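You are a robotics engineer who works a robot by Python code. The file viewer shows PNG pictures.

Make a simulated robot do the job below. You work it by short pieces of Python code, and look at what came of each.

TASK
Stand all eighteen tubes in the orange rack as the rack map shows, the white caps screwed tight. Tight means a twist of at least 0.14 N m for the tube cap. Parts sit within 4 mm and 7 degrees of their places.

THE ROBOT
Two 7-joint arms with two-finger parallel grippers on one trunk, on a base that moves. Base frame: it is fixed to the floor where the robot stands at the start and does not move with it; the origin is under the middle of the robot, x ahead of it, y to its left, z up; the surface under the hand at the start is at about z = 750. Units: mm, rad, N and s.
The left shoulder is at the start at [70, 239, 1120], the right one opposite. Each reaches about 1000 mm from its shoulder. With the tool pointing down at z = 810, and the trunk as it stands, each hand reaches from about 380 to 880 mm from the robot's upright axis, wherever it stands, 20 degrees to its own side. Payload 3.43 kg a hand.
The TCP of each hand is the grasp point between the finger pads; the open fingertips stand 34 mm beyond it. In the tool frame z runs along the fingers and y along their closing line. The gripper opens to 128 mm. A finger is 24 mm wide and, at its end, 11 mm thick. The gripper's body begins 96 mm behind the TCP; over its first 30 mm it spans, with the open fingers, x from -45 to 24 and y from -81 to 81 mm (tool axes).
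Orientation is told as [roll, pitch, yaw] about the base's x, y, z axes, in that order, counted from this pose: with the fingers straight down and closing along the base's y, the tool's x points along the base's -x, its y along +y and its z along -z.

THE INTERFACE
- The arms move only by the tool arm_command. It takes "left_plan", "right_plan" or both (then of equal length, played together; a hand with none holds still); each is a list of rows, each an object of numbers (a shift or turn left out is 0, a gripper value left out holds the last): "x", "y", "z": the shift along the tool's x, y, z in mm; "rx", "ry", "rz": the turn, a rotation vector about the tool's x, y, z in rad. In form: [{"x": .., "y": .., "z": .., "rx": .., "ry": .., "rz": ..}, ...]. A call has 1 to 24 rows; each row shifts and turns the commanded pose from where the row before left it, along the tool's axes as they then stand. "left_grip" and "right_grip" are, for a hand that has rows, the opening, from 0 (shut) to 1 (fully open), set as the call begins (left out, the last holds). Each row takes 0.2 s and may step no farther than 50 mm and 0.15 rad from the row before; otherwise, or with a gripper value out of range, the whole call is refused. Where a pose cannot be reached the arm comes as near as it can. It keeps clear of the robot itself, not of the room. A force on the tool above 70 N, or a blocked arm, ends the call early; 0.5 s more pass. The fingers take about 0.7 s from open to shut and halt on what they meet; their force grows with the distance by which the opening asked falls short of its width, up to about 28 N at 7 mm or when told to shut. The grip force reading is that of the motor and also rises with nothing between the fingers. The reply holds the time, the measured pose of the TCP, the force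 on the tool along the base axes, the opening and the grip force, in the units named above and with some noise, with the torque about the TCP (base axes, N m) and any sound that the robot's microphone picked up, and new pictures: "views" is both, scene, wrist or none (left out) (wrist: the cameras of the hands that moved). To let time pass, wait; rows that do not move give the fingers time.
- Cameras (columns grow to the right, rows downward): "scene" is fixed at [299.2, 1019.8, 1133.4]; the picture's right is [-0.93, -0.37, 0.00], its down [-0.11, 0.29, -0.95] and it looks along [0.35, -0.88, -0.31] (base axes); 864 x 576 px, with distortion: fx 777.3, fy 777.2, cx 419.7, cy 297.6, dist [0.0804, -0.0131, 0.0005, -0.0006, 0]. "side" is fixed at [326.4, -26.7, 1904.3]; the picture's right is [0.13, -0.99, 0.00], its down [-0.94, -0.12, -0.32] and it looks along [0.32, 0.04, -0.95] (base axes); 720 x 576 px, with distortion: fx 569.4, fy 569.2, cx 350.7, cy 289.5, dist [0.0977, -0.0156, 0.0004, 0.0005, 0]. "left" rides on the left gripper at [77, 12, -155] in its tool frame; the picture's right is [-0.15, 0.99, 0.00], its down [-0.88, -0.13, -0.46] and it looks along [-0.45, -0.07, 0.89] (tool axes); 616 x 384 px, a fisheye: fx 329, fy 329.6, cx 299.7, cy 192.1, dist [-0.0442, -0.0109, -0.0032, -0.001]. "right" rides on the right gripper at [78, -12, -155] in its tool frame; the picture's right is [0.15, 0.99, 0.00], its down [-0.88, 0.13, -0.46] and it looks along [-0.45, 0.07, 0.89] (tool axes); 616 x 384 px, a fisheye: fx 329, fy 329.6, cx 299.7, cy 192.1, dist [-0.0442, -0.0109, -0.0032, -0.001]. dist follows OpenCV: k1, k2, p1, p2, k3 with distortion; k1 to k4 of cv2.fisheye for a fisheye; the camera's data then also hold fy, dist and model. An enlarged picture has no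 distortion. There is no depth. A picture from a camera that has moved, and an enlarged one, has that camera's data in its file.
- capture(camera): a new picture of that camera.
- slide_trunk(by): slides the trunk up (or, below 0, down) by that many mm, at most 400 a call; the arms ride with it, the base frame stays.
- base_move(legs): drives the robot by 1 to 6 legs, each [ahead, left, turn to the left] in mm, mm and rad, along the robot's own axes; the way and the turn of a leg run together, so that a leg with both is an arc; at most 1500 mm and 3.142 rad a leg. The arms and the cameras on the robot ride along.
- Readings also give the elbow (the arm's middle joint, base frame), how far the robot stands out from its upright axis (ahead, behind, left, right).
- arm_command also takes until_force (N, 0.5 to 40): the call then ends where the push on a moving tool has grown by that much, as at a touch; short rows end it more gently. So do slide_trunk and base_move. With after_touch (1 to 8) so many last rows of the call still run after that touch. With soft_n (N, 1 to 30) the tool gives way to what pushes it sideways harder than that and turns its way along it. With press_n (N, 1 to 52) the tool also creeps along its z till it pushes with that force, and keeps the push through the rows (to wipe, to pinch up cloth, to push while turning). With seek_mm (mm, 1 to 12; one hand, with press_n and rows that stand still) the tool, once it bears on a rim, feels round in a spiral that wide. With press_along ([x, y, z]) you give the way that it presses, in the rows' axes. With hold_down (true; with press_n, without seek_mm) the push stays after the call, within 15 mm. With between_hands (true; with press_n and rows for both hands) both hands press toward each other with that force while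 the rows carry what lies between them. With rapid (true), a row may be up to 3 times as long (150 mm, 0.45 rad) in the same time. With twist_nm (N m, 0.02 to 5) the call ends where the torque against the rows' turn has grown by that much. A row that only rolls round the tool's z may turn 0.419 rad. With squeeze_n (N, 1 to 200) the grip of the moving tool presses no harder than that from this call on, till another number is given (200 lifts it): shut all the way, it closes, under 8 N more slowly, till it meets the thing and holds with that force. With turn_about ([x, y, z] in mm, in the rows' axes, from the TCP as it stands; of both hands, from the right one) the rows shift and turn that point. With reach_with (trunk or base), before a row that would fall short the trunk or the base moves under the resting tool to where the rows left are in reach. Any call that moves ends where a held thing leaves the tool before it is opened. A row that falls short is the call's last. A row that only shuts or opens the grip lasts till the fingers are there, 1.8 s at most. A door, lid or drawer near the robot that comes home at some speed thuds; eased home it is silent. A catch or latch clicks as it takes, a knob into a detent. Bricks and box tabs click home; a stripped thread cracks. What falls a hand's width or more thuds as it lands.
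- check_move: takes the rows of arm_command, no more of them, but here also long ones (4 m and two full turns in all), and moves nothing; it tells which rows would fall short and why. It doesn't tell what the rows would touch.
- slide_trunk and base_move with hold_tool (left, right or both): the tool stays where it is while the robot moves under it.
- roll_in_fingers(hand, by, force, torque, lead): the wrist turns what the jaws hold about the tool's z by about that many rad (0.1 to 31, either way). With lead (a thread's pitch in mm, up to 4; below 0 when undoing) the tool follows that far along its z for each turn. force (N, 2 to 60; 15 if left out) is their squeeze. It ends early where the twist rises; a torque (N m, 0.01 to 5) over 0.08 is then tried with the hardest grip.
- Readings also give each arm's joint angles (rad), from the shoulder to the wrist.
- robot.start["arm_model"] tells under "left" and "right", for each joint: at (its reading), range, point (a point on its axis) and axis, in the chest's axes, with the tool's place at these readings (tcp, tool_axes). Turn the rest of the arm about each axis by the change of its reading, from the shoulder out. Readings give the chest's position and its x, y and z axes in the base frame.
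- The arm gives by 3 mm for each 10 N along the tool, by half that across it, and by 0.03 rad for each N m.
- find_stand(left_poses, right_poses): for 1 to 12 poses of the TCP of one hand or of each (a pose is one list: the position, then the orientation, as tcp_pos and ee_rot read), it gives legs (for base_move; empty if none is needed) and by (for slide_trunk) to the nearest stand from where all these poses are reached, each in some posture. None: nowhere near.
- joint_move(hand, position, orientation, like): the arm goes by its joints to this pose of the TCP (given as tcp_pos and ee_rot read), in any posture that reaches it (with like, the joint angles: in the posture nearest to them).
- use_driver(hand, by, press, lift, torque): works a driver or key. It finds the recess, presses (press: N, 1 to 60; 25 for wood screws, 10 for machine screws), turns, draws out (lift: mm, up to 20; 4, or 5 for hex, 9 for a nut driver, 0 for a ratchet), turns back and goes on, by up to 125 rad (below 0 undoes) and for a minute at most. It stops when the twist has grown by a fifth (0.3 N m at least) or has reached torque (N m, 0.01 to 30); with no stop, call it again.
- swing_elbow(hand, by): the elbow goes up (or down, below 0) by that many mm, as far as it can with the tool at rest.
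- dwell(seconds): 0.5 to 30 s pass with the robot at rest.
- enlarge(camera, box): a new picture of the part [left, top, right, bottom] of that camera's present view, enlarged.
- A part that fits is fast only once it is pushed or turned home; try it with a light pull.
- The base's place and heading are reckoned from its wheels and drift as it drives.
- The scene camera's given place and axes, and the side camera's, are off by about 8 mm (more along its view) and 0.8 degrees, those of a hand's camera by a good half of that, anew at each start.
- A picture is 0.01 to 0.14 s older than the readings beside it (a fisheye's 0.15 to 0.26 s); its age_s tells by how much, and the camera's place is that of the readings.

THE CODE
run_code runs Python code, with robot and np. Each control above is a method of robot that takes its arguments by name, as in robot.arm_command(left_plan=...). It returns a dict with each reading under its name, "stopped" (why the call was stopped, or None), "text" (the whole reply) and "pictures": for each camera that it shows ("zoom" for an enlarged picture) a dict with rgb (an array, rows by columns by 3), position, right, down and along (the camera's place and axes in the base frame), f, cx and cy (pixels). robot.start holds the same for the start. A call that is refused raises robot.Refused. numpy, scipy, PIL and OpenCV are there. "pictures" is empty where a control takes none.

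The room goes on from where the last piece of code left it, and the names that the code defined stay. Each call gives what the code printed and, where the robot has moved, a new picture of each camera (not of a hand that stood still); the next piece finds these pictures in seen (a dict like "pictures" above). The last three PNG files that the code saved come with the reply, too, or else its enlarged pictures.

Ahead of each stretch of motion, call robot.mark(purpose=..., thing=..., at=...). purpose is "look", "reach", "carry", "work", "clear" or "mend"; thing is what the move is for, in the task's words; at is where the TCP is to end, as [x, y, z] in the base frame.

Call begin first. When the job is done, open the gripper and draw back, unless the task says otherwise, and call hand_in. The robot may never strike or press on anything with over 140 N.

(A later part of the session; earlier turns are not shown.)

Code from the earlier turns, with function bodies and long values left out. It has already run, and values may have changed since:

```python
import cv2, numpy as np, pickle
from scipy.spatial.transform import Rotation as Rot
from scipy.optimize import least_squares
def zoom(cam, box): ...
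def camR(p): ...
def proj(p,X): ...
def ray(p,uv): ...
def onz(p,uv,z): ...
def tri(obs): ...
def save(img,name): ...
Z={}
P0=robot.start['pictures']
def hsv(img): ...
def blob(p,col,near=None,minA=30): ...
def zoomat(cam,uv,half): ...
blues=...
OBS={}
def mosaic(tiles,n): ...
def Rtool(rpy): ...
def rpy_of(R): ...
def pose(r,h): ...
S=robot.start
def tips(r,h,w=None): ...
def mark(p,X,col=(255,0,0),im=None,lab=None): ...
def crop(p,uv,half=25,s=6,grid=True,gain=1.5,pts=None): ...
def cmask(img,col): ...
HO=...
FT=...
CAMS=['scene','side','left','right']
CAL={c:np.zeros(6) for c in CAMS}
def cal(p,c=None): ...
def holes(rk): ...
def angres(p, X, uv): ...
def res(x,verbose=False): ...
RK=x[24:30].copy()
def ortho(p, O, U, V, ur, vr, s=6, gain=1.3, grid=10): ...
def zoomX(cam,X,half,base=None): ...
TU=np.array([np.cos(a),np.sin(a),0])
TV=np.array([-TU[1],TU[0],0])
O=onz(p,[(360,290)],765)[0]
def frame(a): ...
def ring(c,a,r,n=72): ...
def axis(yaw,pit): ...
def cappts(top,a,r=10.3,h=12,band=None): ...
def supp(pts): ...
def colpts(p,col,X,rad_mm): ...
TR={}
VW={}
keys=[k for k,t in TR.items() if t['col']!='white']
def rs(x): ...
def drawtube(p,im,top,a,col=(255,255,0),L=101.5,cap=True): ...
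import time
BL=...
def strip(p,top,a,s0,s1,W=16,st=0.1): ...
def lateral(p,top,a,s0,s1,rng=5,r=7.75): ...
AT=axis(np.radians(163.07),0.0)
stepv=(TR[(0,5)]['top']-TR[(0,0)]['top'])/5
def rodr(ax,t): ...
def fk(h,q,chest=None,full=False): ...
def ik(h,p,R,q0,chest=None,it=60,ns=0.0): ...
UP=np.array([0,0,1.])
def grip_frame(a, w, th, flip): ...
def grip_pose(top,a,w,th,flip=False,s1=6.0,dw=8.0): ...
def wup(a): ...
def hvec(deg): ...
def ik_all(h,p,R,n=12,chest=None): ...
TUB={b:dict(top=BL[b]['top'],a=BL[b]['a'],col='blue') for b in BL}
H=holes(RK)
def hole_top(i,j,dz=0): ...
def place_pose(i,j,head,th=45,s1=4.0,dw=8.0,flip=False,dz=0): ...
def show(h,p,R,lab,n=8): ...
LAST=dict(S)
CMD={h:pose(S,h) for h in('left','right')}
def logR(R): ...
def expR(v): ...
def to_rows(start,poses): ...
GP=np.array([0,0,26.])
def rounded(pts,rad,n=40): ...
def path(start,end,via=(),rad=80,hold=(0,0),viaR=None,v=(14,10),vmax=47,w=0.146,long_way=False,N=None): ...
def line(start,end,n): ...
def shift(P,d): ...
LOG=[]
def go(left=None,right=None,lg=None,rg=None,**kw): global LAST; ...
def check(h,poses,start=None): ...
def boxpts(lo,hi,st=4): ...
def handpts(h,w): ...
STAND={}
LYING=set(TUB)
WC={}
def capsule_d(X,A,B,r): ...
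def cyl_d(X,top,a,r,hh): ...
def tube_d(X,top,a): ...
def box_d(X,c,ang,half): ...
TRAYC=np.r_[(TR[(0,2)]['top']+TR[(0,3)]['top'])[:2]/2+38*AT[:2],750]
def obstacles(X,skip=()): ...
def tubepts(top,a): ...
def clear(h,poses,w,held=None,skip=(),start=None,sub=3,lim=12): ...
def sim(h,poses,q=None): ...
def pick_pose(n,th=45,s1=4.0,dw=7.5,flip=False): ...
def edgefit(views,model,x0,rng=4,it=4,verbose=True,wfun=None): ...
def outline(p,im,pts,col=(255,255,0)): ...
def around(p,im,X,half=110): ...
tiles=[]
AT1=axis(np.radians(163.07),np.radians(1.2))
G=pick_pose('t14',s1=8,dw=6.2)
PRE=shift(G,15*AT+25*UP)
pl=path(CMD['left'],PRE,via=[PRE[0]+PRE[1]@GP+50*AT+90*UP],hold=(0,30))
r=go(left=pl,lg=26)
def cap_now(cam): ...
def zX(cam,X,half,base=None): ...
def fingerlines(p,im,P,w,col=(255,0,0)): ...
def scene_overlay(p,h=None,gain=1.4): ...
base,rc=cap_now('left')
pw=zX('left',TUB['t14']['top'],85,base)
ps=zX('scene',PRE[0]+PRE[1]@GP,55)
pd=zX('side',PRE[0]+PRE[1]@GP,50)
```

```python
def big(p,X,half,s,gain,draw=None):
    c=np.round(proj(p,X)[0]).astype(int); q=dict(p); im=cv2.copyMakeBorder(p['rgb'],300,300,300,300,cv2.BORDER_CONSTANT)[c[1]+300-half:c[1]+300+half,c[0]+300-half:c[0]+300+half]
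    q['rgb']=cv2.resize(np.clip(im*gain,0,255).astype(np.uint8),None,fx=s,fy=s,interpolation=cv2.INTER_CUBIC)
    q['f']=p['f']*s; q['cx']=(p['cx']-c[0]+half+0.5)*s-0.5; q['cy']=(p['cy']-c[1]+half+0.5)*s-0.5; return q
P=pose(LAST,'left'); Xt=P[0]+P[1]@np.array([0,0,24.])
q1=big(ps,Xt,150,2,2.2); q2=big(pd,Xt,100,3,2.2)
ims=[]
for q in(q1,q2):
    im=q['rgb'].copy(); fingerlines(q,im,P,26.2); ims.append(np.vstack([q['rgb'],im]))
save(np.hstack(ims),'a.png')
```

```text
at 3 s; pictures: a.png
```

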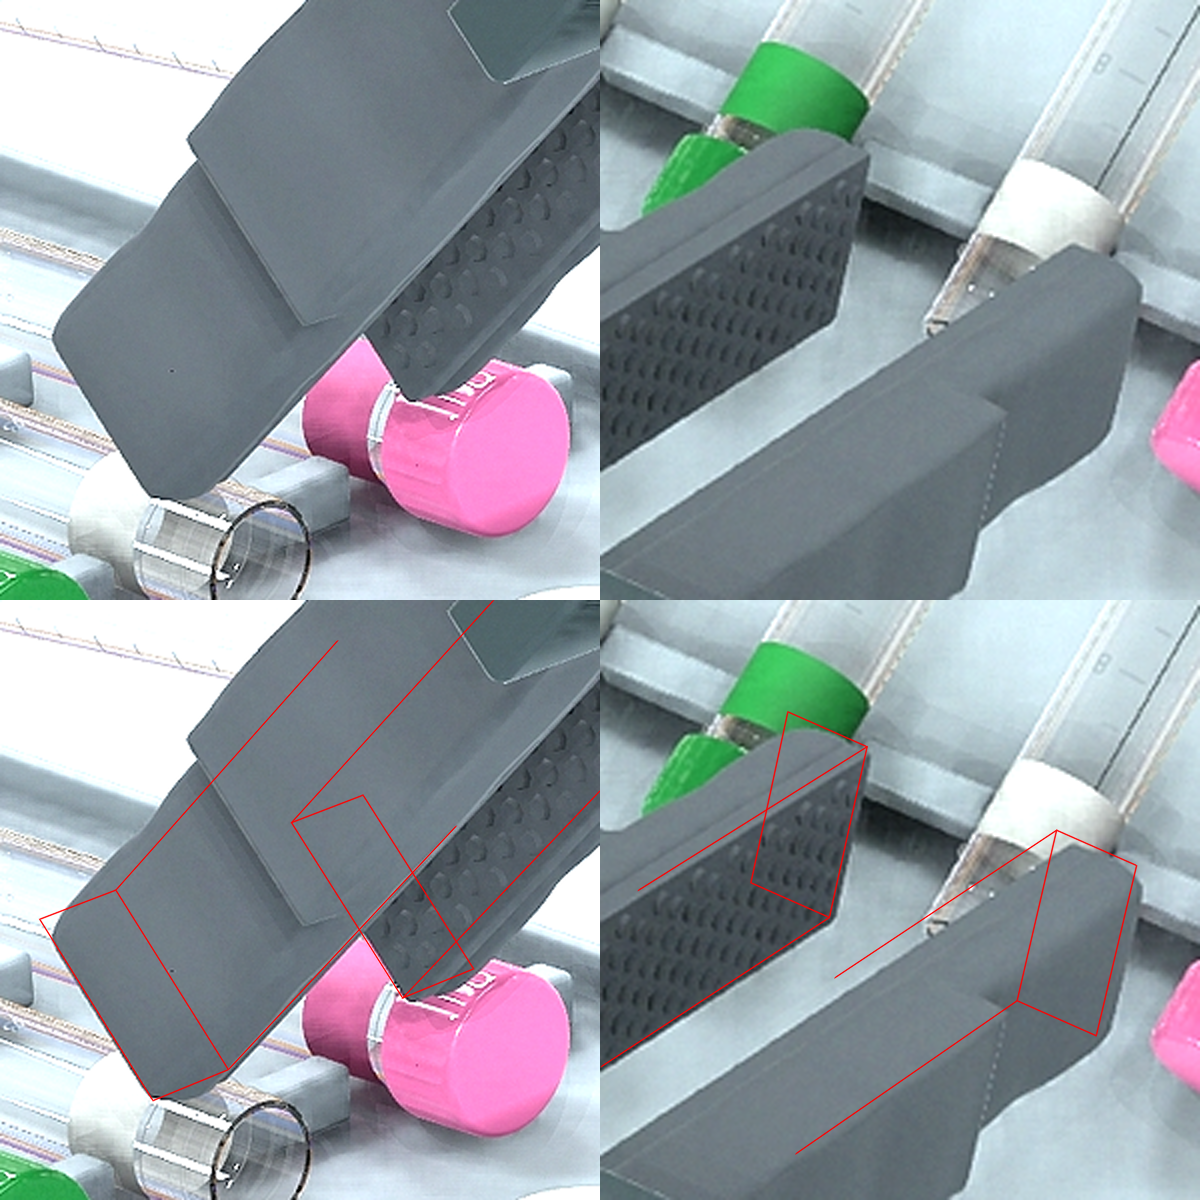

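```python
# observation store: raw pictures (camera data only) and the pixel of a named point
def raw(p_cal):
    c=CAL[p_cal['cam']]; q={k:v for k,v in p_cal.items() if k!='rgb'}
    R=Rot.from_rotvec(c[:3]).as_matrix().T@camR(p_cal); q['right'],q['down'],q['along']=R; q['position']=p_cal['position']-R.T@c[3:]; return q
def meta(p): return {k:v for k,v in p.items() if k!='rgb'}
PO=[]   # (name, raw picture, uv, sigma mm, stop id)
for b in blues:
    for p,uv in OBS[b]: PO.append((b,meta(p),uv,0.35,'s0'))
def suppfit(p,s,model,X0):
    f=lambda X:np.r_[(supp(proj(p,model(X)))-s)/p['f']*((X0-p['position'])@p['along']),(X-X0)*0.02]
    return least_squares(f,X0,loss='cauchy',f_scale=0.2).x
mtray=lambda X:cappts(X,AT1,9.73,13.4,(27.05,7.75))
for key in keys:
    for cam in('side','scene'):
        p,s=VW[key,cam]; X=suppfit(p,s,mtray,TR[key]['top']); PO.append(('t%d%d'%key,raw(p),proj(p,X)[0],0.25,'s0'))
for nm in WC:
    for cam in('side','scene'): p=cal(dict(P0[cam],cam=cam)); PO.append((nm,raw(p),proj(p,WC[nm])[0],0.25,'s0'))
tiles=[]
p=cal(Z['left_caps'])
for nm in WC:
    m=lambda X:cappts(X,UP,9.75,11.3); X=edgefit([p],m,WC[nm],rng=2); PO.append((nm,raw(p),proj(p,X)[0],0.4,'s0'))
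    im=p['rgb'].copy(); outline(p,im,m(X)); tiles.append(around(p,im,X))
for nm in WC:
    p=zX('left',WC[nm],50,base); m=lambda X:cappts(X,UP,9.75,11.3); X=edgefit([p],m,WC[nm]+[0,0,2.7],rng=1.5); PO.append((nm,raw(p),proj(p,X)[0],0.25,'s1'))
    im=p['rgb'].copy(); outline(p,im,m(X)); tiles.append(cv2.resize(around(p,im,X-[0,0,5],150),(220,220)))
for nm in('t15','t13','t11','t04','t02','t01','t00','b3','b4'):
    t=TUB[nm]; p=zX('left',t['top'],50,base)
    m=(lambda X:cappts(X,t['a'],9.73,13.4)) if nm[0]=='t' else (lambda X:cappts(X+6*t['a'],t['a'],10.3,12))
    X0=(t['top'] if nm[0]=='t' else BL[nm]['c'])+[0,0,2.7]
    dn=(proj(p,X0-10*t['a'])-proj(p,X0))[0]; dn/=np.linalg.norm(dn)
    X=edgefit([p],m,X0,rng=2,wfun=(lambda p,Q,nr:nr@dn<0.35) if nm[0]=='t' else None); PO.append((nm,raw(p),proj(p,X)[0],0.3 if nm[1]=='1' else 0.5,'s1'))
    im=p['rgb'].copy(); outline(p,im,m(X)); tiles.append(cv2.resize(around(p,im,X,150),(220,220)))
save(mosaic(tiles,5),'a.png')
q3=big(pw,P[0]+P[1]@np.array([0,0,34.]),140,4,2.2); save(q3['rgb'],'b.png')
```

```text
fit [740.72 422.8  764.46] med res 0.08
fit [727.5  365.56 758.29] med res 0.09
fit [710.94 307.09 756.65] med res 0.08
fit [737.46 421.88 768.31] med res 0.05
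fit [721.24 365.04 767.7 ] med res 0.04
fit [703.46 307.95 768.16] med res 0.04
fit [733.09 268.2  767.14] med res 0.03
fit [756.02 335.79 765.52] med res 0.03
fit [777.06 404.97 765.45] med res 0.03
fit [859.47 267.08 765.54] med res 0.03
fit [880.19 335.8  765.63] med res 0.02
fit [890.21 370.13 765.7 ] med res 0.03
fit [902.13 404.67 765.22] med res 0.01
fit [830.57 133.38 754.94] med res 0.04
fit [719.93 -28.04 754.7 ] med res 0.06
at 3 s; pictures: a.png, b.png
```

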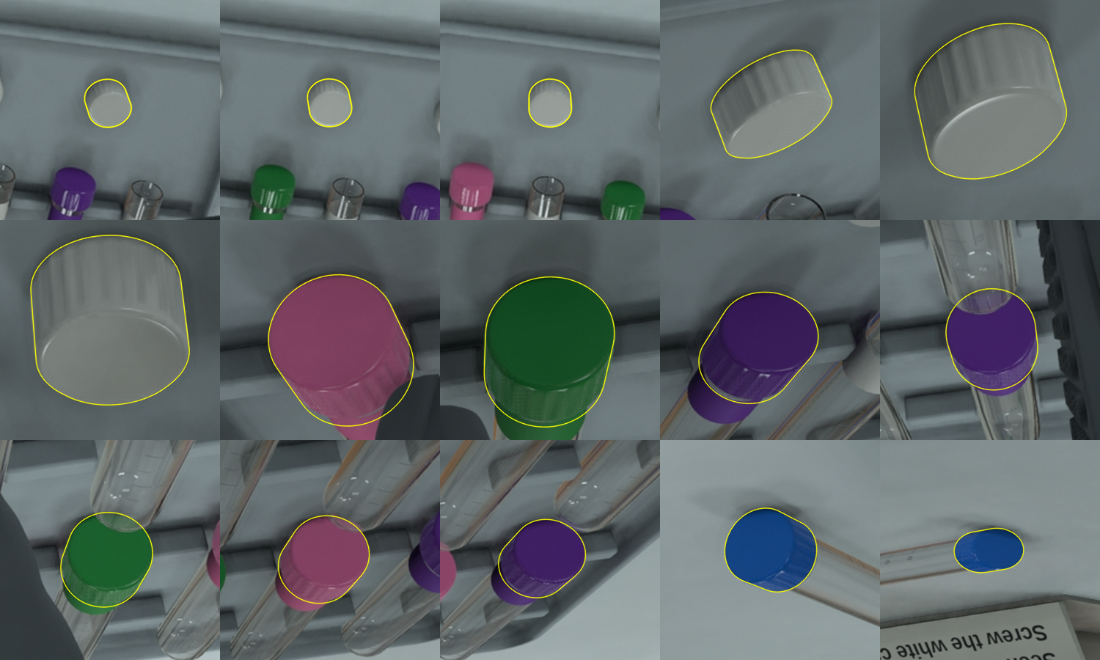

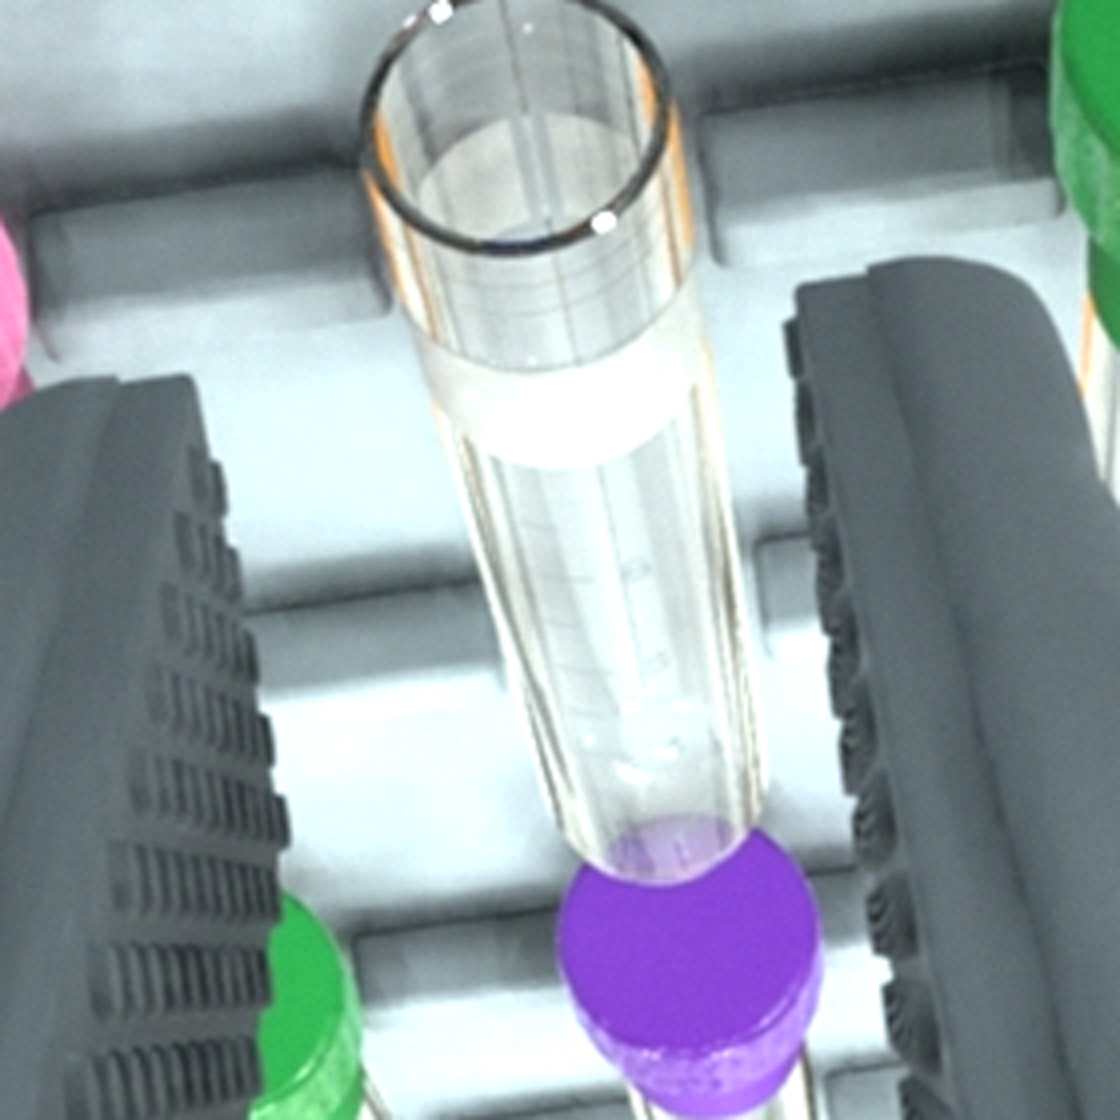

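```python
STOPS={('s0','left'):pose(S,'left'),('s0','right'):pose(S,'right'),('s1','left'):pose(LAST,'left')}
FO=[]  # fingertip observations: raw pic, hand, stop, (sx,sy,outer), width, uv, sigma
for k,h,i,uv in FT:
    p=meta(Z[k]); FO.append((p,h,'s0',((-1,1)[i%2],(-1,1)[i//4],(i//2)%2),128.,np.array(uv,float),0.3 if p['cam']==h else(0.5 if p['cam']=='scene' else 1.5)))
for q,c,uv,sg in((q3,(1,-1,0),(192,374),0.2),(q3,(1,1,0),(797,285),0.2),(q1,(1,-1,0),(404,399),0.3),(q2,(-1,1,0),(269,153),0.4),(q2,(1,1,0),(234,322),0.4)):
    FO.append((raw(q),'left','s1',c,26.2,np.array(uv,float),sg))
for k,d in HO.items():
    for j,l in d.items():
        for i,uv in enumerate(l): PO.append(((i,j),meta(Z[k]),np.array(uv,float),0.5,'s0'))
def BA(verbose=True,sig_stop=0.7,struct=True):
    names=sorted({o[0] for o in PO if isinstance(o[0],str)}); stops=list(STOPS)
    X0={**{n:(BL[n]['c'] if n[0]=='b' else TUB[n]['top']) for n in names if n[0]!='c'},**WC0}
    x0=np.r_[np.concatenate([CAL[c] for c in CAMS]),RK,11.7,1.0,np.concatenate([X0[n] for n in names]),np.zeros(6*len(stops))]
    def unpack(x):
        C={c:x[6*k:6*k+6] for k,c in enumerate(CAMS)}; X={n:x[32+3*k:35+3*k] for k,n in enumerate(names)}; o=32+3*len(names)
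        return C,x[24:30],x[30],x[31],X,{s:x[o+6*k:o+6*k+6] for k,s in enumerate(stops)}
    def back(X,s,D):  # world point as the erring hand's camera would place it
        p=STOPS[s][0]; return p+rodv(-D[s][3:])@(X-p-D[s][:3])
    def f(x,rep=False):
        C,rk,hw,ow,X,D=unpack(x); Hh=holes(rk); out=[]; R_={}
        for c in CAMS:
            s=1 if c in('scene','side') else 0.6; out+=[C[c][:3]/(0.010*s),C[c][3:]/(np.array([5,5,8])*s)]
        for s in stops: out+=[D[s][:3]/sig_stop,D[s][3:]/0.001]
        cache={}
        def cc(p):
            if id(p) not in cache: cache[id(p)]=calf(p,C[p['cam']])
            return cache[id(p)]
        for n,p,uv,sg,st in PO:
            Y=X[n] if isinstance(n,str) else Hh[n]
            if p['cam'] in('left','right'): Y=back(Y,(st,p['cam']),D)
            e=angres(cc(p),Y,uv); out.append(e/sg); R_.setdefault((st,p['cam']),[]).append(e)
        for p,h,st,(sx,sy,t),w,uv,sg in FO:
            p0,R=STOPS[st,h]; Y=R@np.array([sx*hw,sy*(w/2+ow+11*t),34])
            Y=p0+Y if p['cam']==h else p0+D[st,h][:3]+rodv(D[st,h][3:])@Y
            e=angres(cc(p),Y,uv); out.append(e/sg)
            if rep and st!='s0' or rep>1: print('  finger',st,h,p['cam'],(sx,sy,t),e)
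        out.append([(hw-12)/0.5,(ow-0.7)/0.5])
        for g in 'btc':
            z=np.array([X[n][2] for n in names if n[0]==g]); out.append((z-z.mean())/0.15)
        if struct: out.append([(np.linalg.norm(X['t00']-X['t05'])-180)/0.3,(np.linalg.norm(X['c0']-X['c4'])-120)/0.3])
        if rep:
            for k,e in R_.items(): print(k,len(e),'rms %.2f'%np.sqrt((np.array(e)**2).mean()),np.mean(e,0))
        return np.concatenate(out)
    sol=least_squares(f,x0,loss='soft_l1',x_scale='jac',max_nfev=15); f(sol.x,1 if verbose else 0); C,rk,hw,ow,X,D=unpack(sol.x)
    if verbose:
        for c in CAMS: print(c,np.degrees(C[c][:3]),C[c][3:])
        print('rack',rk,np.degrees(rk[3]),'hw,ow',hw,ow,'cost',sol.cost)
        for s in stops: print(s,D[s][:3],np.degrees(D[s][3:]))
        for n in names: print(n,X[n],X[n]-X0[n],end='; ')
    return C,rk,X,D
def rodv(v): return cv2.Rodrigues(np.asarray(v,float))[0]
def calf(p,c):
    q=dict(p); R=camR(p); q['position']=p['position']+R.T@c[3:]; q['right'],q['down'],q['along']=rodv(c[:3])@R; return q
WC0=dict(WC); t0=time.time(); B1=BA(); print(time.time()-t0)
```

```text
finger s1 left left (1, -1, 0) [ 1.01 -0.15]
  finger s1 left left (1, 1, 0) [ 0.57 -0.03]
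  finger s1 left scene (1, -1, 0) [-0.22  1.8 ]
  finger s1 left side (-1, 1, 0) [ 0.01 -0.17]
  finger s1 left side (1, 1, 0) [-0.21 -0.59]
('s0', 'side') 35 rms 0.12 [-0.01  0.01]
('s0', 'scene') 36 rms 0.12 [0.01 0.04]
('s0', 'right') 19 rms 0.23 [0.06 0.08]
('s0', 'left') 18 rms 0.27 [-0.07  0.06]
('s1', 'left') 12 rms 0.12 [ 0.08 -0.03]
scene [0.47 0.23 0.07] [-5.23  3.64 -3.96]
side [-0.53  0.15  0.29] [-4.6   1.73  2.86]
left [-0.43 -0.17 -0.21] [0.16 6.24 5.43]
right [ 0.32  0.52 -0.09] [-4.68  1.3  -2.47]
rack [527.59 105.7  797.66  -0.36  34.29  34.27] -20.823691616992352 hw,ow 11.63946211486594 0.7536006557150874 cost 48.70879267841153
('s0', 'left') [-0.27 -0.31  0.03] [0.01 0.02 0.01]
('s0', 'right') [0.12 0.76 1.58] [ 0.01 -0.   -0.03]
('s1', 'left') [ 0.11 -0.42 -1.09] [ 0.01 -0.    0.02]
b1 [656.15 549.52 759.89] [-0.3  -0.93  1.89]; b2 [591.95 376.42 759.83] [-0.14 -0.44  1.83]; b3 [818.3  145.4  759.83] [-0.67  0.07  1.83]; b4 [712.82  -6.41 759.86] [-0.5   0.55  1.86]; b5 [ 623.4  -192.01  759.86] [-0.22  1.    1.86]; b6 [ 480.26 -274.22  759.84] [0.13 1.27 1.84]; c0 [740.7  422.41 765.37] [-0.61 -0.47  1.84]; c2 [723.32 364.97 765.35] [-0.48 -0.36  1.91]; c4 [705.92 307.47 765.37] [-0.41 -0.27  1.9 ]; t00 [903.77 404.31 763.8 ] [-0.94 -0.43  2.11]; t01 [893.24 369.89 763.81] [-0.92 -0.35  2.06]; t02 [882.8  335.38 763.81] [-0.89 -0.22  2.09]; t03 [872.32 300.96 763.81] [-0.86 -0.14  2.09]; t04 [861.88 266.46 763.81] [-0.79 -0.1   2.09]; t05 [851.36 232.11 763.81] [-0.8   0.09  2.09]; t11 [778.55 404.8  763.8 ] [-0.59 -0.38  1.96]; t13 [757.59 335.76 763.8 ] [-0.53 -0.24  1.96]; t15 [736.66 266.83 763.84] [-0.47 -0.08  1.97]; 16.953518629074097
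at 3 s; pictures: none, as the robot has not moved
```

```python
def adopt(B):
    global RK,H,stepv
    C,rk,X,D=B
    for c in CAMS: CAL[c]=C[c].copy()
    RK=rk.copy(); H=holes(RK)
    for n,v in X.items():
        if n[0]=='b': BL[n]['c']=v.copy(); TUB[n]['top']=v+6*TUB[n]['a']
        elif n[0]=='t': TUB[n]['top']=v.copy()
        else:
            WC0[n]=v.copy()
            if n in WC: WC[n]=v.copy()
    stepv=(TUB['t05']['top']-TUB['t00']['top'])/5
    for k in(0,2,4): TUB['t1%d'%k]['top']=TUB['t1%d'%(k+1)]['top']-stepv-[0,0,1.9]
adopt(B1); ZTOP=854.1+1.6
def obstacles(X,skip=()):
    D={'table':X[:,2]-749.8,'tray':box_d(X,TRAYC+[0,0,2],np.radians(163.07),np.array([158,124,1.9])),'rack':box_d(X,np.r_[RK[:2],773.7],RK[3],np.array([100,49,24.]))}
    bu=np.array([103,404,0.]); bu/=np.linalg.norm(bu); bn=np.array([bu[1],-bu[0],0]); Y=X-np.array([792,-115,750.]); 
    s_=Y@bu; t_=Y@bn; D['map']=np.maximum.reduce([s_,-417-s_,Y[:,2]-267,(Y[:,2]*0.55-t_)*0.876])
    for n in LYING: D[n]=tube_d(X,TUB[n]['top'],TUB[n]['a'])
    for ij in STAND: D[ij]=tube_d(X,hole_top(*ij),UP)
    for n,c in WC.items(): D[n]=cyl_d(X,c,UP,10,12.5)
    return {k:v.min() for k,v in D.items() if k not in skip}
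# the open tube's mouth as the wrist camera sees it
pw=zX('left',TUB['t14']['top'],50,base); t=TUB['t14']
print('lateral',[np.round(lateral(pw,t['top']+[0,0,1.1],AT,s,s+14,rng=2)[:2],2) for s in(30,52,78)])
G=pick_pose('t14',s1=8,dw=6.0); G=shift(G,0.9*G[1][:,1]+[0,0,0.3])
CMD['left']=pose(LAST,'left')
pl=line(CMD['left'],G,4); clear('left',pl,26)
r=go(left=pl)
base,_=cap_now('left'); pw=zX('left',TUB['t14']['top'],60,base); ps=zX('scene',G[0]+G[1]@GP,50)
save(np.hstack([scene_overlay(pw,'left')[:576],scene_overlay(ps,'left')[:576,130:730]]),'a.png')
```

```text
lateral [array([-0.7 ,  7.65]), array([-1.55,  9.4 ]), array([-2.,  0.])]
clearance (4 rows): [(('hand', 't13'), (0.9, 4)), (('hand', 't14'), (1.9, 4)), (('hand', 't15'), (2.1, 3)), (('hand', 'tray'), (2.3, 4)), (('hand', 'table'), (6.4, 4))]
left t=4.6 n=4 err [-1.28 -0.53 -0.17] deg [-0.13  0.   -0.09] F [-0.4, 0.8, -0.2] w 26.2 g 0.1
["left joints allow a turn about the tool's z of: [4.712, -3.84]"]
at 5 s; pictures: scene, left, side, a.png
```

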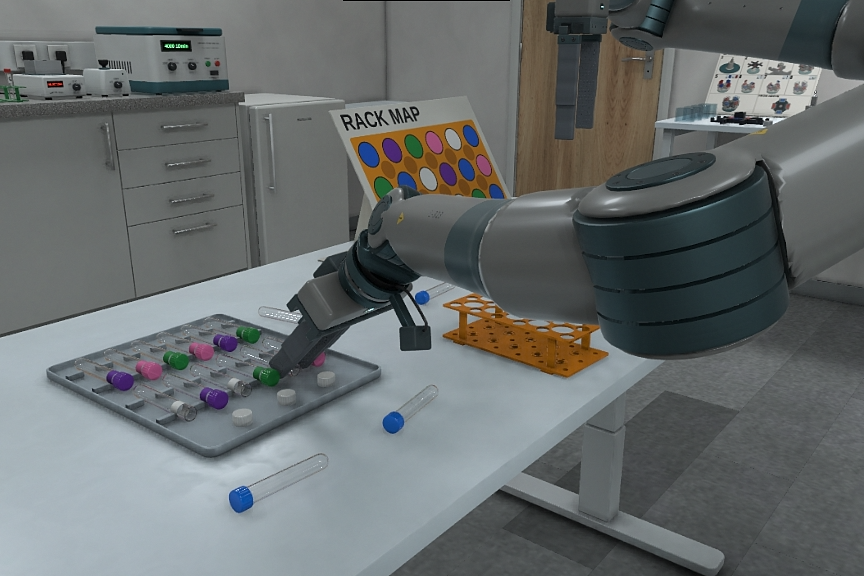

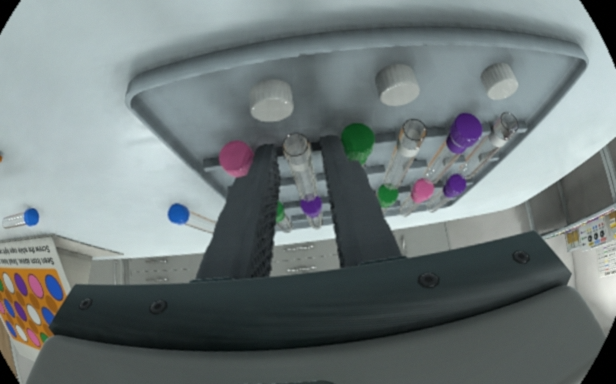

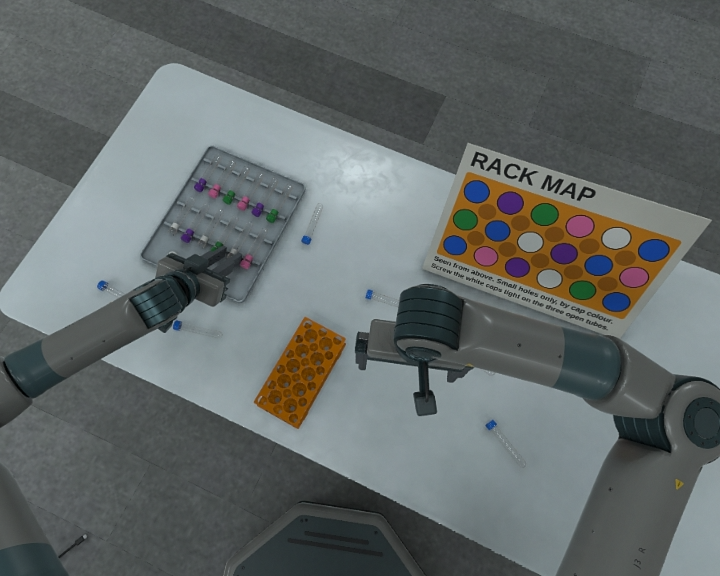

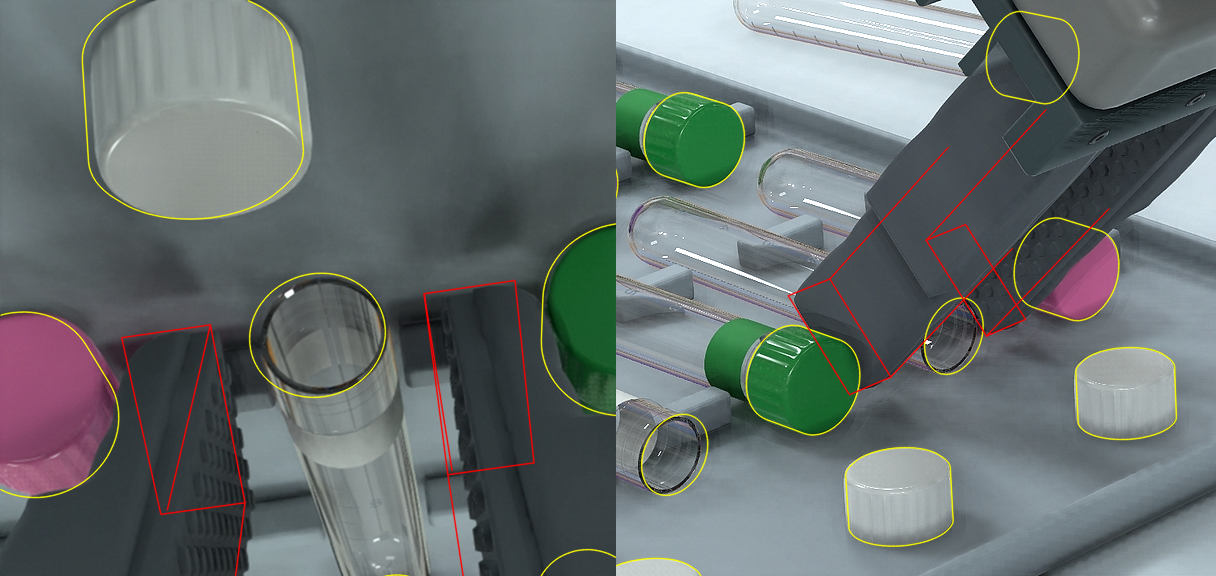

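```python
ps_=[cap_now('left')[0] for k in range(8)]
A=np.array([p['position'] for p in ps_]); print(A, A.std(0)); print(np.array([p['along'] for p in ps_])*1000)
for h in('left','right'):
    p,R=pose(S,h); print(h,R.T@(P0[h]['position']-p), camR(P0[h])@R*100)
for src in(seen['left'],ps_[0],LAST['pictures'].get('left',ps_[1])):
    p,R=pose(LAST,'left'); print(R.T@(src['position']-p),np.degrees(logR((camR(src)@R).T@(camR(P0['left'])@pose(S,'left')[1]))))
print(open('now.json').read()[:1500]); print(rc['text'],rc['taken'])
```

```text
[[585.6 364.1 842.7]
 [585.6 364.1 842.7]
 [585.6 364.1 842.7]
 [585.6 364.1 842.7]
 [585.6 364.1 842.7]
 [585.6 364.1 842.7]
 [585.6 364.1 842.7]
 [585.6 364.1 842.7]] [0. 0. 0.]
[[ 886.2 -344.4 -309.8]
 [ 886.2 -344.4 -309.8]
 [ 886.2 -344.4 -309.8]
 [ 886.2 -344.4 -309.8]
 [ 886.2 -344.4 -309.8]
 [ 886.2 -344.4 -309.8]
 [ 886.2 -344.4 -309.8]
 [ 886.2 -344.4 -309.8]]
left [  77.88   11.3  -152.71] [[-14.84  98.9    0.09]
 [-88.01 -13.16 -45.62]
 [-45.1   -6.84  88.99]]
right [  76.76  -12.71 -155.3 ] [[ 14.63  98.92   0.07]
 [-88.13  13.07 -45.41]
 [-44.93   6.58  89.1 ]]
[  77.77   12.66 -154.45] [ 0.1   0.02 -0.1 ]
[  77.77   12.66 -154.45] [ 0.1   0.02 -0.1 ]
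[  77.77   12.66 -154.45] [ 0.1   0.02 -0.1 ]
{"scene": "pics/141_scene", "right": "pics/141_right", "left": "pics/141_left", "side": "pics/141_side"}
taken
at 5 s; pictures: none, as the robot has not moved
```

```python
for t_ in LOG: print([l for l in t_.split('\n') if l.startswith(('right_tcp','right_ee','chest pos','left_tcp','left_ee'))])
print(cap_now('right')[0]['position'],P0['right']['position'])
S2=dict(LAST); cam_s2=cap_now('left')[0]
r=go(left=[CMD['left']],lg=0)
print(r['left_tcp_pos'],r['left_ee_rot'],r['right_tcp_pos']); base=cap_now('left')[0]; print(base['position'],base['along']*1000)
p,R=pose(LAST,'left'); print(R.T@(base['position']-p))
pw=zX('left',TUB['t14']['top'],60,base); ps=zX('scene',G[0]+G[1]@GP,50)
save(np.hstack([scene_overlay(pw,'left')[:576],scene_overlay(ps,'left')[:576,130:730]]),'a.png')
```

```text
['left_tcp_pos: [727.3, 306.5, 810.2]', 'left_ee_rot: [-0.001, -0.786, -0.295]', 'right_tcp_pos: [514.9, -84.1, 1035.3]', 'right_ee_rot: [-0.002, 0.001, 0.0]', 'chest position: [3.8, 1.2, 1118.9]']
['left_tcp_pos: [738.9, 303.8, 788.6]', 'left_ee_rot: [-0.003, -0.786, -0.295]', 'right_tcp_pos: [514.9, -84.1, 1035.3]', 'right_ee_rot: [-0.002, 0.001, 0.0]', 'chest position: [3.9, 1.2, 1118.9]']
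[ 438.4  -96.4 1190.8] [ 438.5  -96.5 1190.7]
left t=5.2 n=1 err [-0.98 -0.43  1.03] deg [ 0.21  0.14 -0.27] F [0.7, 0.0, -0.3] w 14.8 g 28.2
["left joints allow a turn about the tool's z of: [4.712, -3.84]"]
[739.2, 303.9, 789.8] [0.004, -0.782, -0.303] [515.0, -84.2, 1035.3]
[585.2 363.7 844.7] [ 885.6 -340.5 -315.9]
[  78.26   11.74 -155.06]
at 5 s; pictures: scene, left, side, a.png
```

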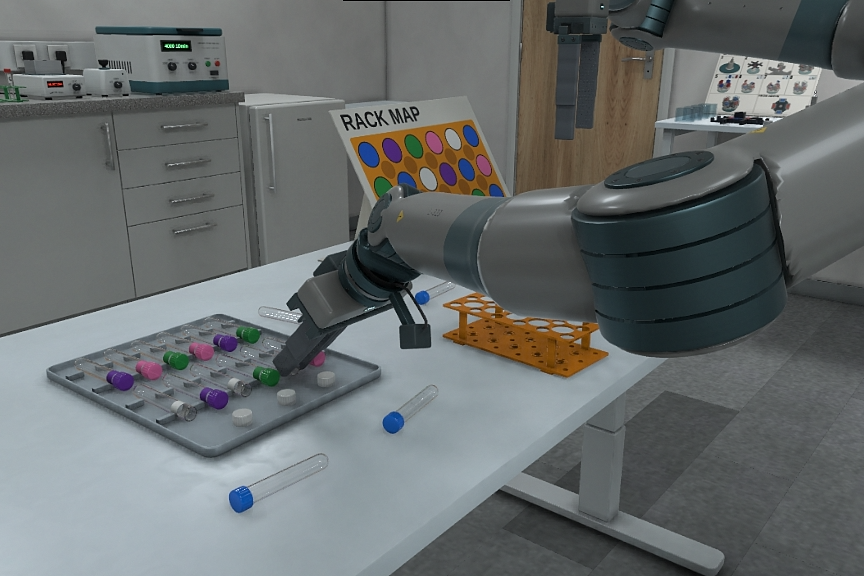

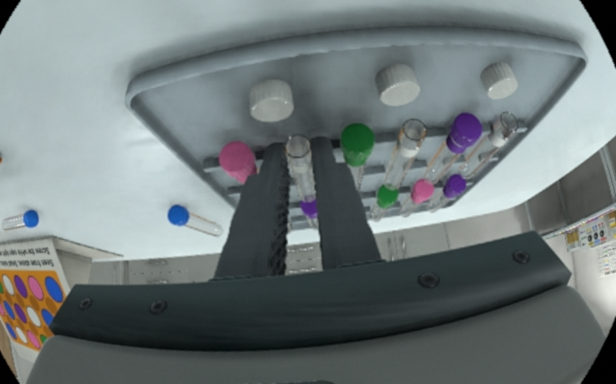

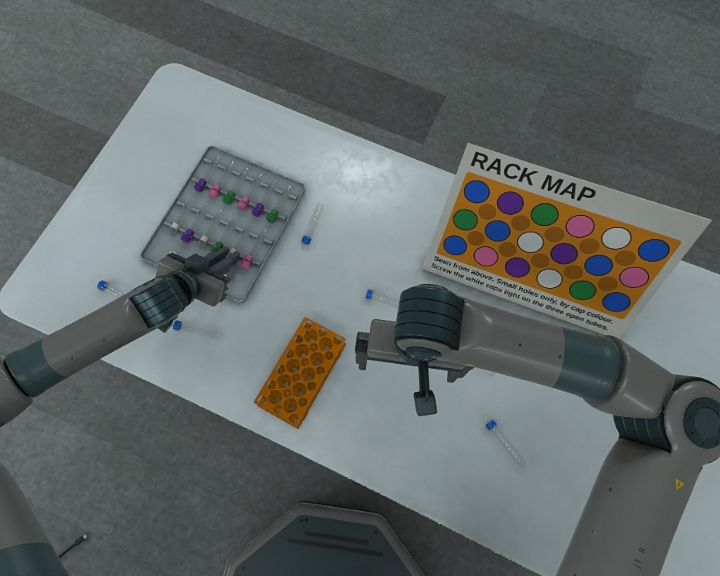

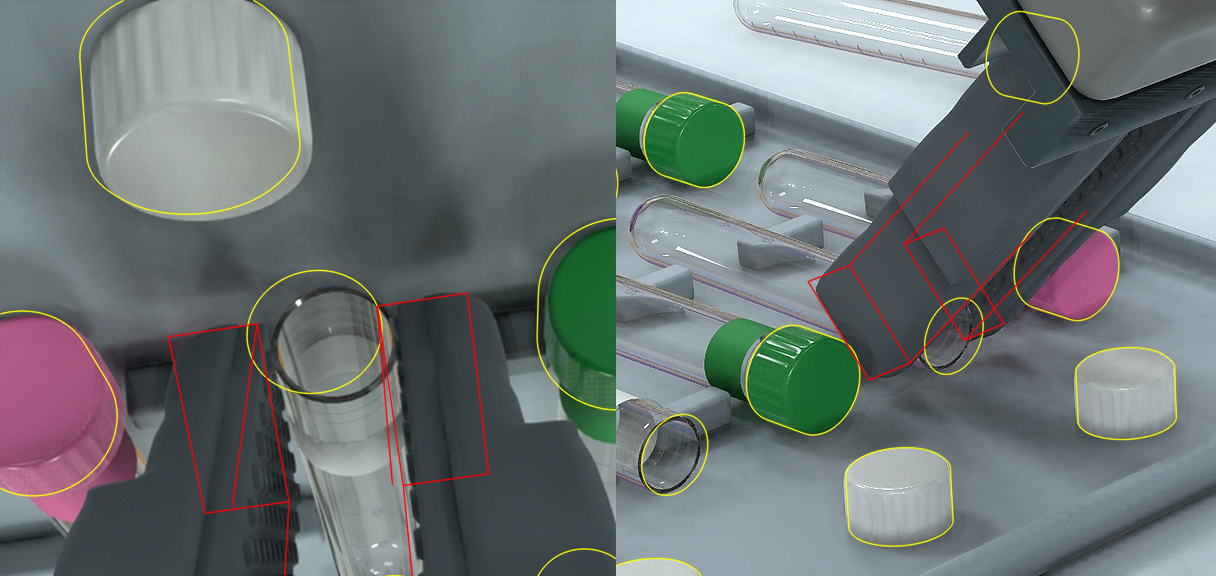

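```python
def inv(P): return (-P[1].T@P[0],P[1].T)
def mul(A,B): return (A[0]+A[1]@B[0],A[1]@B[1])
def picpose(p):
    u,_,vt=np.linalg.svd(camR(p).T); return (np.array(p['position'],float),u@vt)
def dpose(A,B): return np.r_[A[0]-B[0],cv2.Rodrigues(A[1]@B[1].T)[0].ravel()]
def addp(A,d): return (A[0]+d[:3],rodv(d[3:])@A[1])
def withpose(p,C):
    q=dict(p); q['position']=C[0]; q['right'],q['down'],q['along']=C[1].T; return q
def mnom(sg):
    al=np.array([-0.450,-0.0675*sg,0.8905]); al/=np.linalg.norm(al); rt=np.array([-0.1483*sg,0.989,0]); rt-=al*(rt@al); rt/=np.linalg.norm(rt)
    return (np.array([77.45,12*sg,-154.8]),np.column_stack([rt,np.cross(al,rt),al]))
MN={'left':mnom(1),'right':mnom(-1)}
rd=lambda pos,rpy:(np.array(pos,float),Rtool(rpy))
pic1=[o[1] for o in PO if o[4]=='s1'][0]
MEAS={('s0','left'):[pose(S,'left'),mul(picpose(P0['left']),inv(MN['left']))],
      ('s0','right'):[pose(S,'right'),mul(picpose(P0['right']),inv(MN['right']))],
      ('s1','left'):[rd([727.3,306.5,810.2],[-0.001,-0.786,-0.295]),mul(picpose(pic1),inv(MN['left']))],
      ('s2','left'):[pose(S2,'left'),mul(picpose(cam_s2),inv(MN['left'])),pose(LAST,'left'),mul(picpose(base),inv(MN['left']))]}
REL=[(('s0','left'),('s1','left'),mul(inv(pose(S,'left')),PRE),0.6),(('s1','left'),('s2','left'),mul(inv(MEAS['s1','left'][0]),G),0.3)]
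for k,v in MEAS.items(): print(k,[np.round(dpose(m,v[0])*[1,1,1,1e3,1e3,1e3],1).tolist() for m in v[1:]])
# landmarks from the present stop
for nm in WC:
    p=zX('left',WC[nm],50,base); m=lambda X:cappts(X,UP,9.75,11.3); X=edgefit([p],m,WC[nm],rng=1.5,verbose=False); PO.append((nm,meta(p),proj(p,X)[0],0.25,'s2'))
for nm in('t11','t02','t01','t00','b3','b4'):
    t=TUB[nm]; p=zX('left',t['top'],50,base)
    m=(lambda X:cappts(X,t['a'],9.73,13.4)) if nm[0]=='t' else (lambda X:cappts(X+6*t['a'],t['a'],10.3,12))
    X0=(t['top'] if nm[0]=='t' else BL[nm]['c']); dn=(proj(p,X0-10*t['a'])-proj(p,X0))[0]; dn/=np.linalg.norm(dn)
    X=edgefit([p],m,X0,rng=2,verbose=False,wfun=(lambda p,Q,nr:nr@dn<0.35) if nm[0]=='t' else None); PO.append((nm,meta(p),proj(p,X)[0],0.3 if nm[1]=='1' else 0.5,'s2'))
MOUNT={h:mul(MN[h],(CAL[h][3:],rodv(CAL[h][:3]).T)) for h in MN}
def BA(verbose=True,nfev=15):
    names=sorted({o[0] for o in PO if isinstance(o[0],str)}); stops=list(MEAS)
    X0={**{n:(BL[n]['c'] if n[0]=='b' else TUB0[n]) for n in names if n[0]!='c'},**WC0}
    x0=np.r_[np.concatenate([CAL[c] for c in CAMS]),RK,11.7,0.8,np.concatenate([X0[n] for n in names]),np.zeros(6*len(stops))]
    def unpack(x):
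        C={c:x[6*k:6*k+6] for k,c in enumerate(CAMS)}; X={n:x[32+3*k:35+3*k] for k,n in enumerate(names)}; o=32+3*len(names)
        return C,x[24:30],x[30],x[31],X,{s:addp(MEAS[s][0],x[o+6*k:o+6*k+6]) for k,s in enumerate(stops)}
    sg6=np.array([.6,.6,.6,.003,.003,.003])
    def f(x,rep=False):
        C,rk,hw,ow,X,D=unpack(x); Hh=holes(rk); out=[]; R_={}
        for c in CAMS:
            s=1 if c in('scene','side') else 0.6; out+=[C[c][:3]/(0.010*s),C[c][3:]/(np.array([5,5,8])*s)]
        for s in stops:
            for m in MEAS[s]: out.append(dpose(D[s],m)/sg6)
        for a,b,T,sg in REL:
            e=dpose(D[b],mul(D[a],T)); out.append(e/(sg*np.array([1,1,1,.003,.003,.003])))
            if rep: print('rel',a,b,e*[1,1,1,1e3,1e3,1e3])
        Mt={h:mul(MN[h],(C[h][3:],rodv(C[h][:3]).T)) for h in MN}; cache={}
        def cc(p,st):
            if id(p) not in cache: cache[id(p)]=withpose(p,mul(D[st,p['cam']],Mt[p['cam']])) if p['cam'] in MN else calf(p,C[p['cam']])
            return cache[id(p)]
        for n,p,uv,sg,st in PO:
            e=angres(cc(p,st),X[n] if isinstance(n,str) else Hh[n],uv); out.append(e/sg); R_.setdefault((st,p['cam']),[]).append(e)
        for p,h,st,(sx,sy,t),w,uv,sg in FO:
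            p0,R=D[st,h]; e=angres(cc(p,st),p0+R@np.array([sx*hw,sy*(w/2+ow+11*t),34]),uv); out.append(e/sg)
            if rep and np.abs(e).max()>0.5: print('  finger',st,h,p['cam'],(sx,sy,t),e)
        out.append([(hw-12)/0.5,(ow-0.7)/0.5])
        for g in 'btc':
            z=np.array([X[n][2] for n in names if n[0]==g]); out.append((z-z.mean())/0.15)
        out.append([(np.linalg.norm(X['t00']-X['t05'])-180)/0.3,(np.linalg.norm(X['c0']-X['c4'])-120)/0.3])
        if rep:
            for k,e in R_.items(): print(k,len(e),'rms %.2f'%np.sqrt((np.array(e)**2).mean()),np.mean(e,0))
        return np.concatenate(out)
    sol=least_squares(f,x0,loss='soft_l1',x_scale='jac',max_nfev=nfev); f(sol.x,verbose); C,rk,hw,ow,X,D=unpack(sol.x)
    if verbose:
        for c in CAMS: print(c,np.degrees(C[c][:3]),C[c][3:])
        print('rack',rk,np.degrees(rk[3]),'hw,ow',hw,ow,'cost',sol.cost)
        for s in stops: print(s,dpose(D[s],MEAS[s][0])*[1,1,1,1e3,1e3,1e3])
        for n in('b1','b6','c4','t00','t15'): print(n,X[n],X[n]-X0[n],end='; ')
    return C,rk,X,D
TUB0={n:t['top'].copy() for n,t in TUB.items()}
B2=BA()
```

```text
('s0', 'left') [[-0.3, -0.9, -2.0, -1.0, -1.1, -0.0]]
('s0', 'right') [[0.6, -1.0, 0.4, -0.9, 0.9, -2.0]]
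('s1', 'left') [[-1.0, -1.9, -0.6, -4.0, 0.3, -1.8]]
('s2', 'left') [[0.2, 0.3, -0.3, -3.3, 0.2, -0.7], [0.3, 0.1, 1.2, 5.9, 2.4, -3.1], [-0.4, 0.6, 0.6, 6.4, 3.4, 0.3]]
rel ('s0', 'left') ('s1', 'left') [ 0.6  -1.74 -0.27 -0.61  0.57 -0.99]
rel ('s1', 'left') ('s2', 'left') [-0.71  1.65  1.08  1.35  0.1  -0.63]
  finger s0 right scene (1, -1, 0) [-0.1   0.55]
  finger s0 left side (-1, -1, 1) [ 0.93 -0.26]
  finger s0 left side (1, -1, 1) [1.08 0.17]
  finger s0 right side (1, 1, 0) [-1.84 -0.43]
  finger s0 right side (1, -1, 0) [-1.12 -0.16]
  finger s1 left scene (1, -1, 0) [0.83 1.22]
('s0', 'side') 35 rms 0.12 [-0.    0.01]
('s0', 'scene') 36 rms 0.12 [0.02 0.03]
('s0', 'right') 19 rms 0.24 [0.05 0.08]
('s0', 'left') 18 rms 0.24 [-0.04  0.06]
('s1', 'left') 12 rms 0.19 [-0.07 -0.05]
('s2', 'left') 9 rms 0.31 [-0.04 -0.02]
scene [0.45 0.28 0.06] [-4.13  4.16 -2.14]
side [-0.52  0.17  0.35] [-3.39  1.56  3.58]
left [-0.38 -0.25 -0.1 ] [-1.66  5.34  5.98]
right [ 0.32  0.53 -0.06] [-5.74  1.84 -3.21]
rack [527.82 104.63 797.23  -0.36  34.28  34.28] -20.759469529290307 hw,ow 11.721521355231593 0.9745396800417951 cost 64.98238073427206
('s0', 'left') [-0.   -0.92 -1.35 -0.94 -0.02 -1.09]
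('s0', 'right') [ 0.56 -0.17  0.69 -0.4  -0.03 -1.75]
('s1', 'left') [-0.66 -1.71 -0.81 -0.69  0.91 -1.86]
('s2', 'left') [-0.12  0.44  0.43  2.86  0.97 -0.85]
b1 [655.85 548.44 759.56] [-0.3  -1.08 -0.32]; b6 [ 480.88 -275.25  759.5 ] [ 0.62 -1.03 -0.34]; c4 [705.88 306.58 765.13] [-0.04 -0.89 -0.24]; t00 [903.42 403.51 763.62] [-0.36 -0.81 -0.19]; t15 [736.59 265.96 763.63] [-0.08 -0.86 -0.22];
at 5 s; pictures: 163_zoom.png, 164_zoom.png, 165_zoom.png
```

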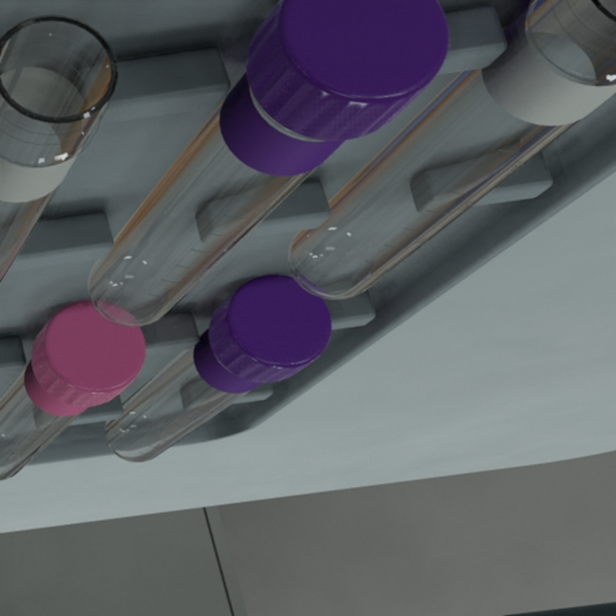

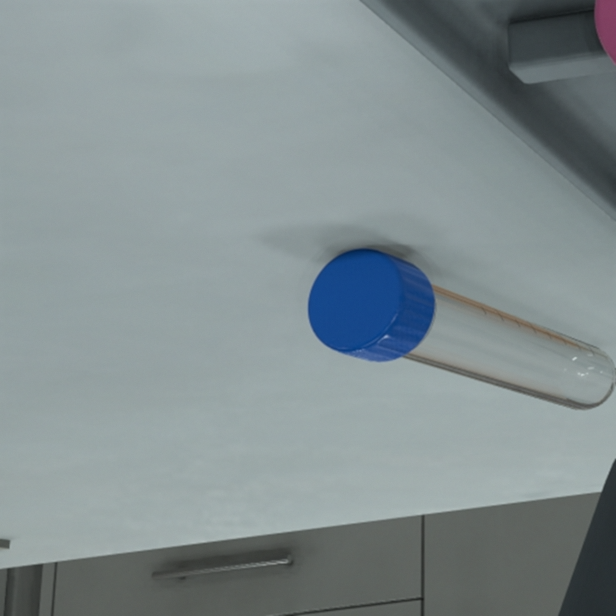

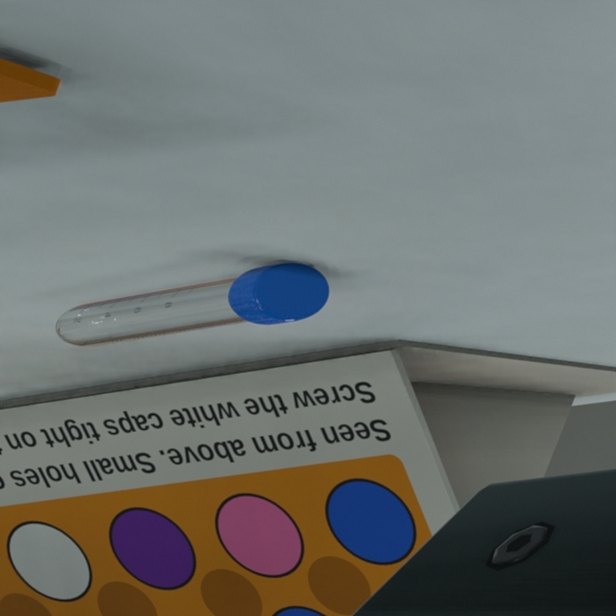

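```python
adopt(B2); ZTOP=855.3
MOUNT={h:mul(MN[h],(CAL[h][3:],rodv(CAL[h][:3]).T)) for h in MN}
CMD['left']=B2[3]['s2','left']; CMD['right']=B2[3]['s0','right']
EST=dict(CMD)
_cal=cal
def cal(p,c=None):
    if p['cam'] in MN: return withpose(p,mul(EST[p['cam']],MOUNT[p['cam']]))
    return calf(p,CAL[p['cam']])
def zX(cam,X,half):
    p=dict(P0[cam]); p['cam']=cam
    return cal(zoomat(cam,proj(cal(p),X)[0],half))
HELD={}
def take(h,n):
    t=TUB[n]; p,R=CMD[h]; top=R.T@(t['top']-p); a=R.T@t['a']; top[1]=0; a[1]=0; HELD[h]=(top,a/np.linalg.norm(a)); LYING.discard(n); print('in hand',HELD[h])
def tool_for(h,top,head):
    # tool pose that stands the held tube upright with its top at 'top', fingers pointing along 'head'
    t,a=HELD[h]; f=np.array([0,0,1.])-a*a[2]; f/=np.linalg.norm(f); A=np.column_stack([f,np.cross(a,f),a])
    hv=hvec(head); B=np.column_stack([hv,np.cross(UP,hv),UP]); R=B@A.T; return (top-R@t,R)
def hand_tube(h,P=None):
    p,R=P or EST[h]; return p+R@HELD[h][0],R@HELD[h][1]
def gp(P): return P[0]+P[1]@GP
_go=go
def go(left=None,right=None,**kw):
    r=_go(left=left,right=right,**kw)
    for h,P in(('left',left),('right',right)):
        if P is not None: EST[h]=CMD[h]
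    return r
take('left','t14')
HOV=tool_for('left',hole_top(4,0,57),-130)
g0=gp(CMD['left']); g1=gp(HOV)
pl=path(CMD['left'],HOV,via=[g0+[0,0,150],g1+[0,0,60]],rad=[(125,90),(90,50)],hold=(22,25),v=(10,3))
clear('left',pl,16,HELD['left']); q=sim('left',pl); print(check('left',pl))
print(np.array([np.r_[hand_tube('left',P)[0],hand_tube('left',P)[0]-101.5*hand_tube('left',P)[1]] for P in pl]).round(0))
```

```text
in hand (array([12.91,  0.  , 25.69]), array([ 0.71,  0.  , -0.71]))
clearance (16 rows): [(('hand', 't13'), (5.6, 1)), (('tube', 'tray'), (6.5, 1)), (('hand', 't15'), (8.0, 1)), (('hand', 'tray'), (8.8, 1)), (('tube', 'table'), (10.6, 1))]
sim end q [ 1.46  0.62 -1.46  1.34  2.26 -1.58  1.6 ] margin (0.32, 11) err 0.0
every row is in reach
[[747. 302. 780. 844. 272. 780.]
 [746. 300. 814. 844. 275. 806.]
 [742. 296. 845. 839. 277. 826.]
 [735. 289. 872. 831. 276. 841.]
 [727. 279. 894. 819. 272. 852.]
 [716. 267. 913. 803. 264. 860.]
 [703. 252. 926. 783. 254. 864.]
 [689. 236. 935. 761. 241. 863.]
 [675. 220. 941. 737. 226. 861.]
 [660. 203. 947. 712. 210. 859.]
 [646. 185. 952. 685. 192. 859.]
 [630. 167. 957. 657. 173. 860.]
 [612. 146. 958. 627. 150. 858.]
 [593. 124. 946. 596. 125. 844.]
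 [588. 118. 923. 588. 118. 821.]
 [588. 118. 912. 588. 118. 811.]]
at 5 s; pictures: scene, side
```

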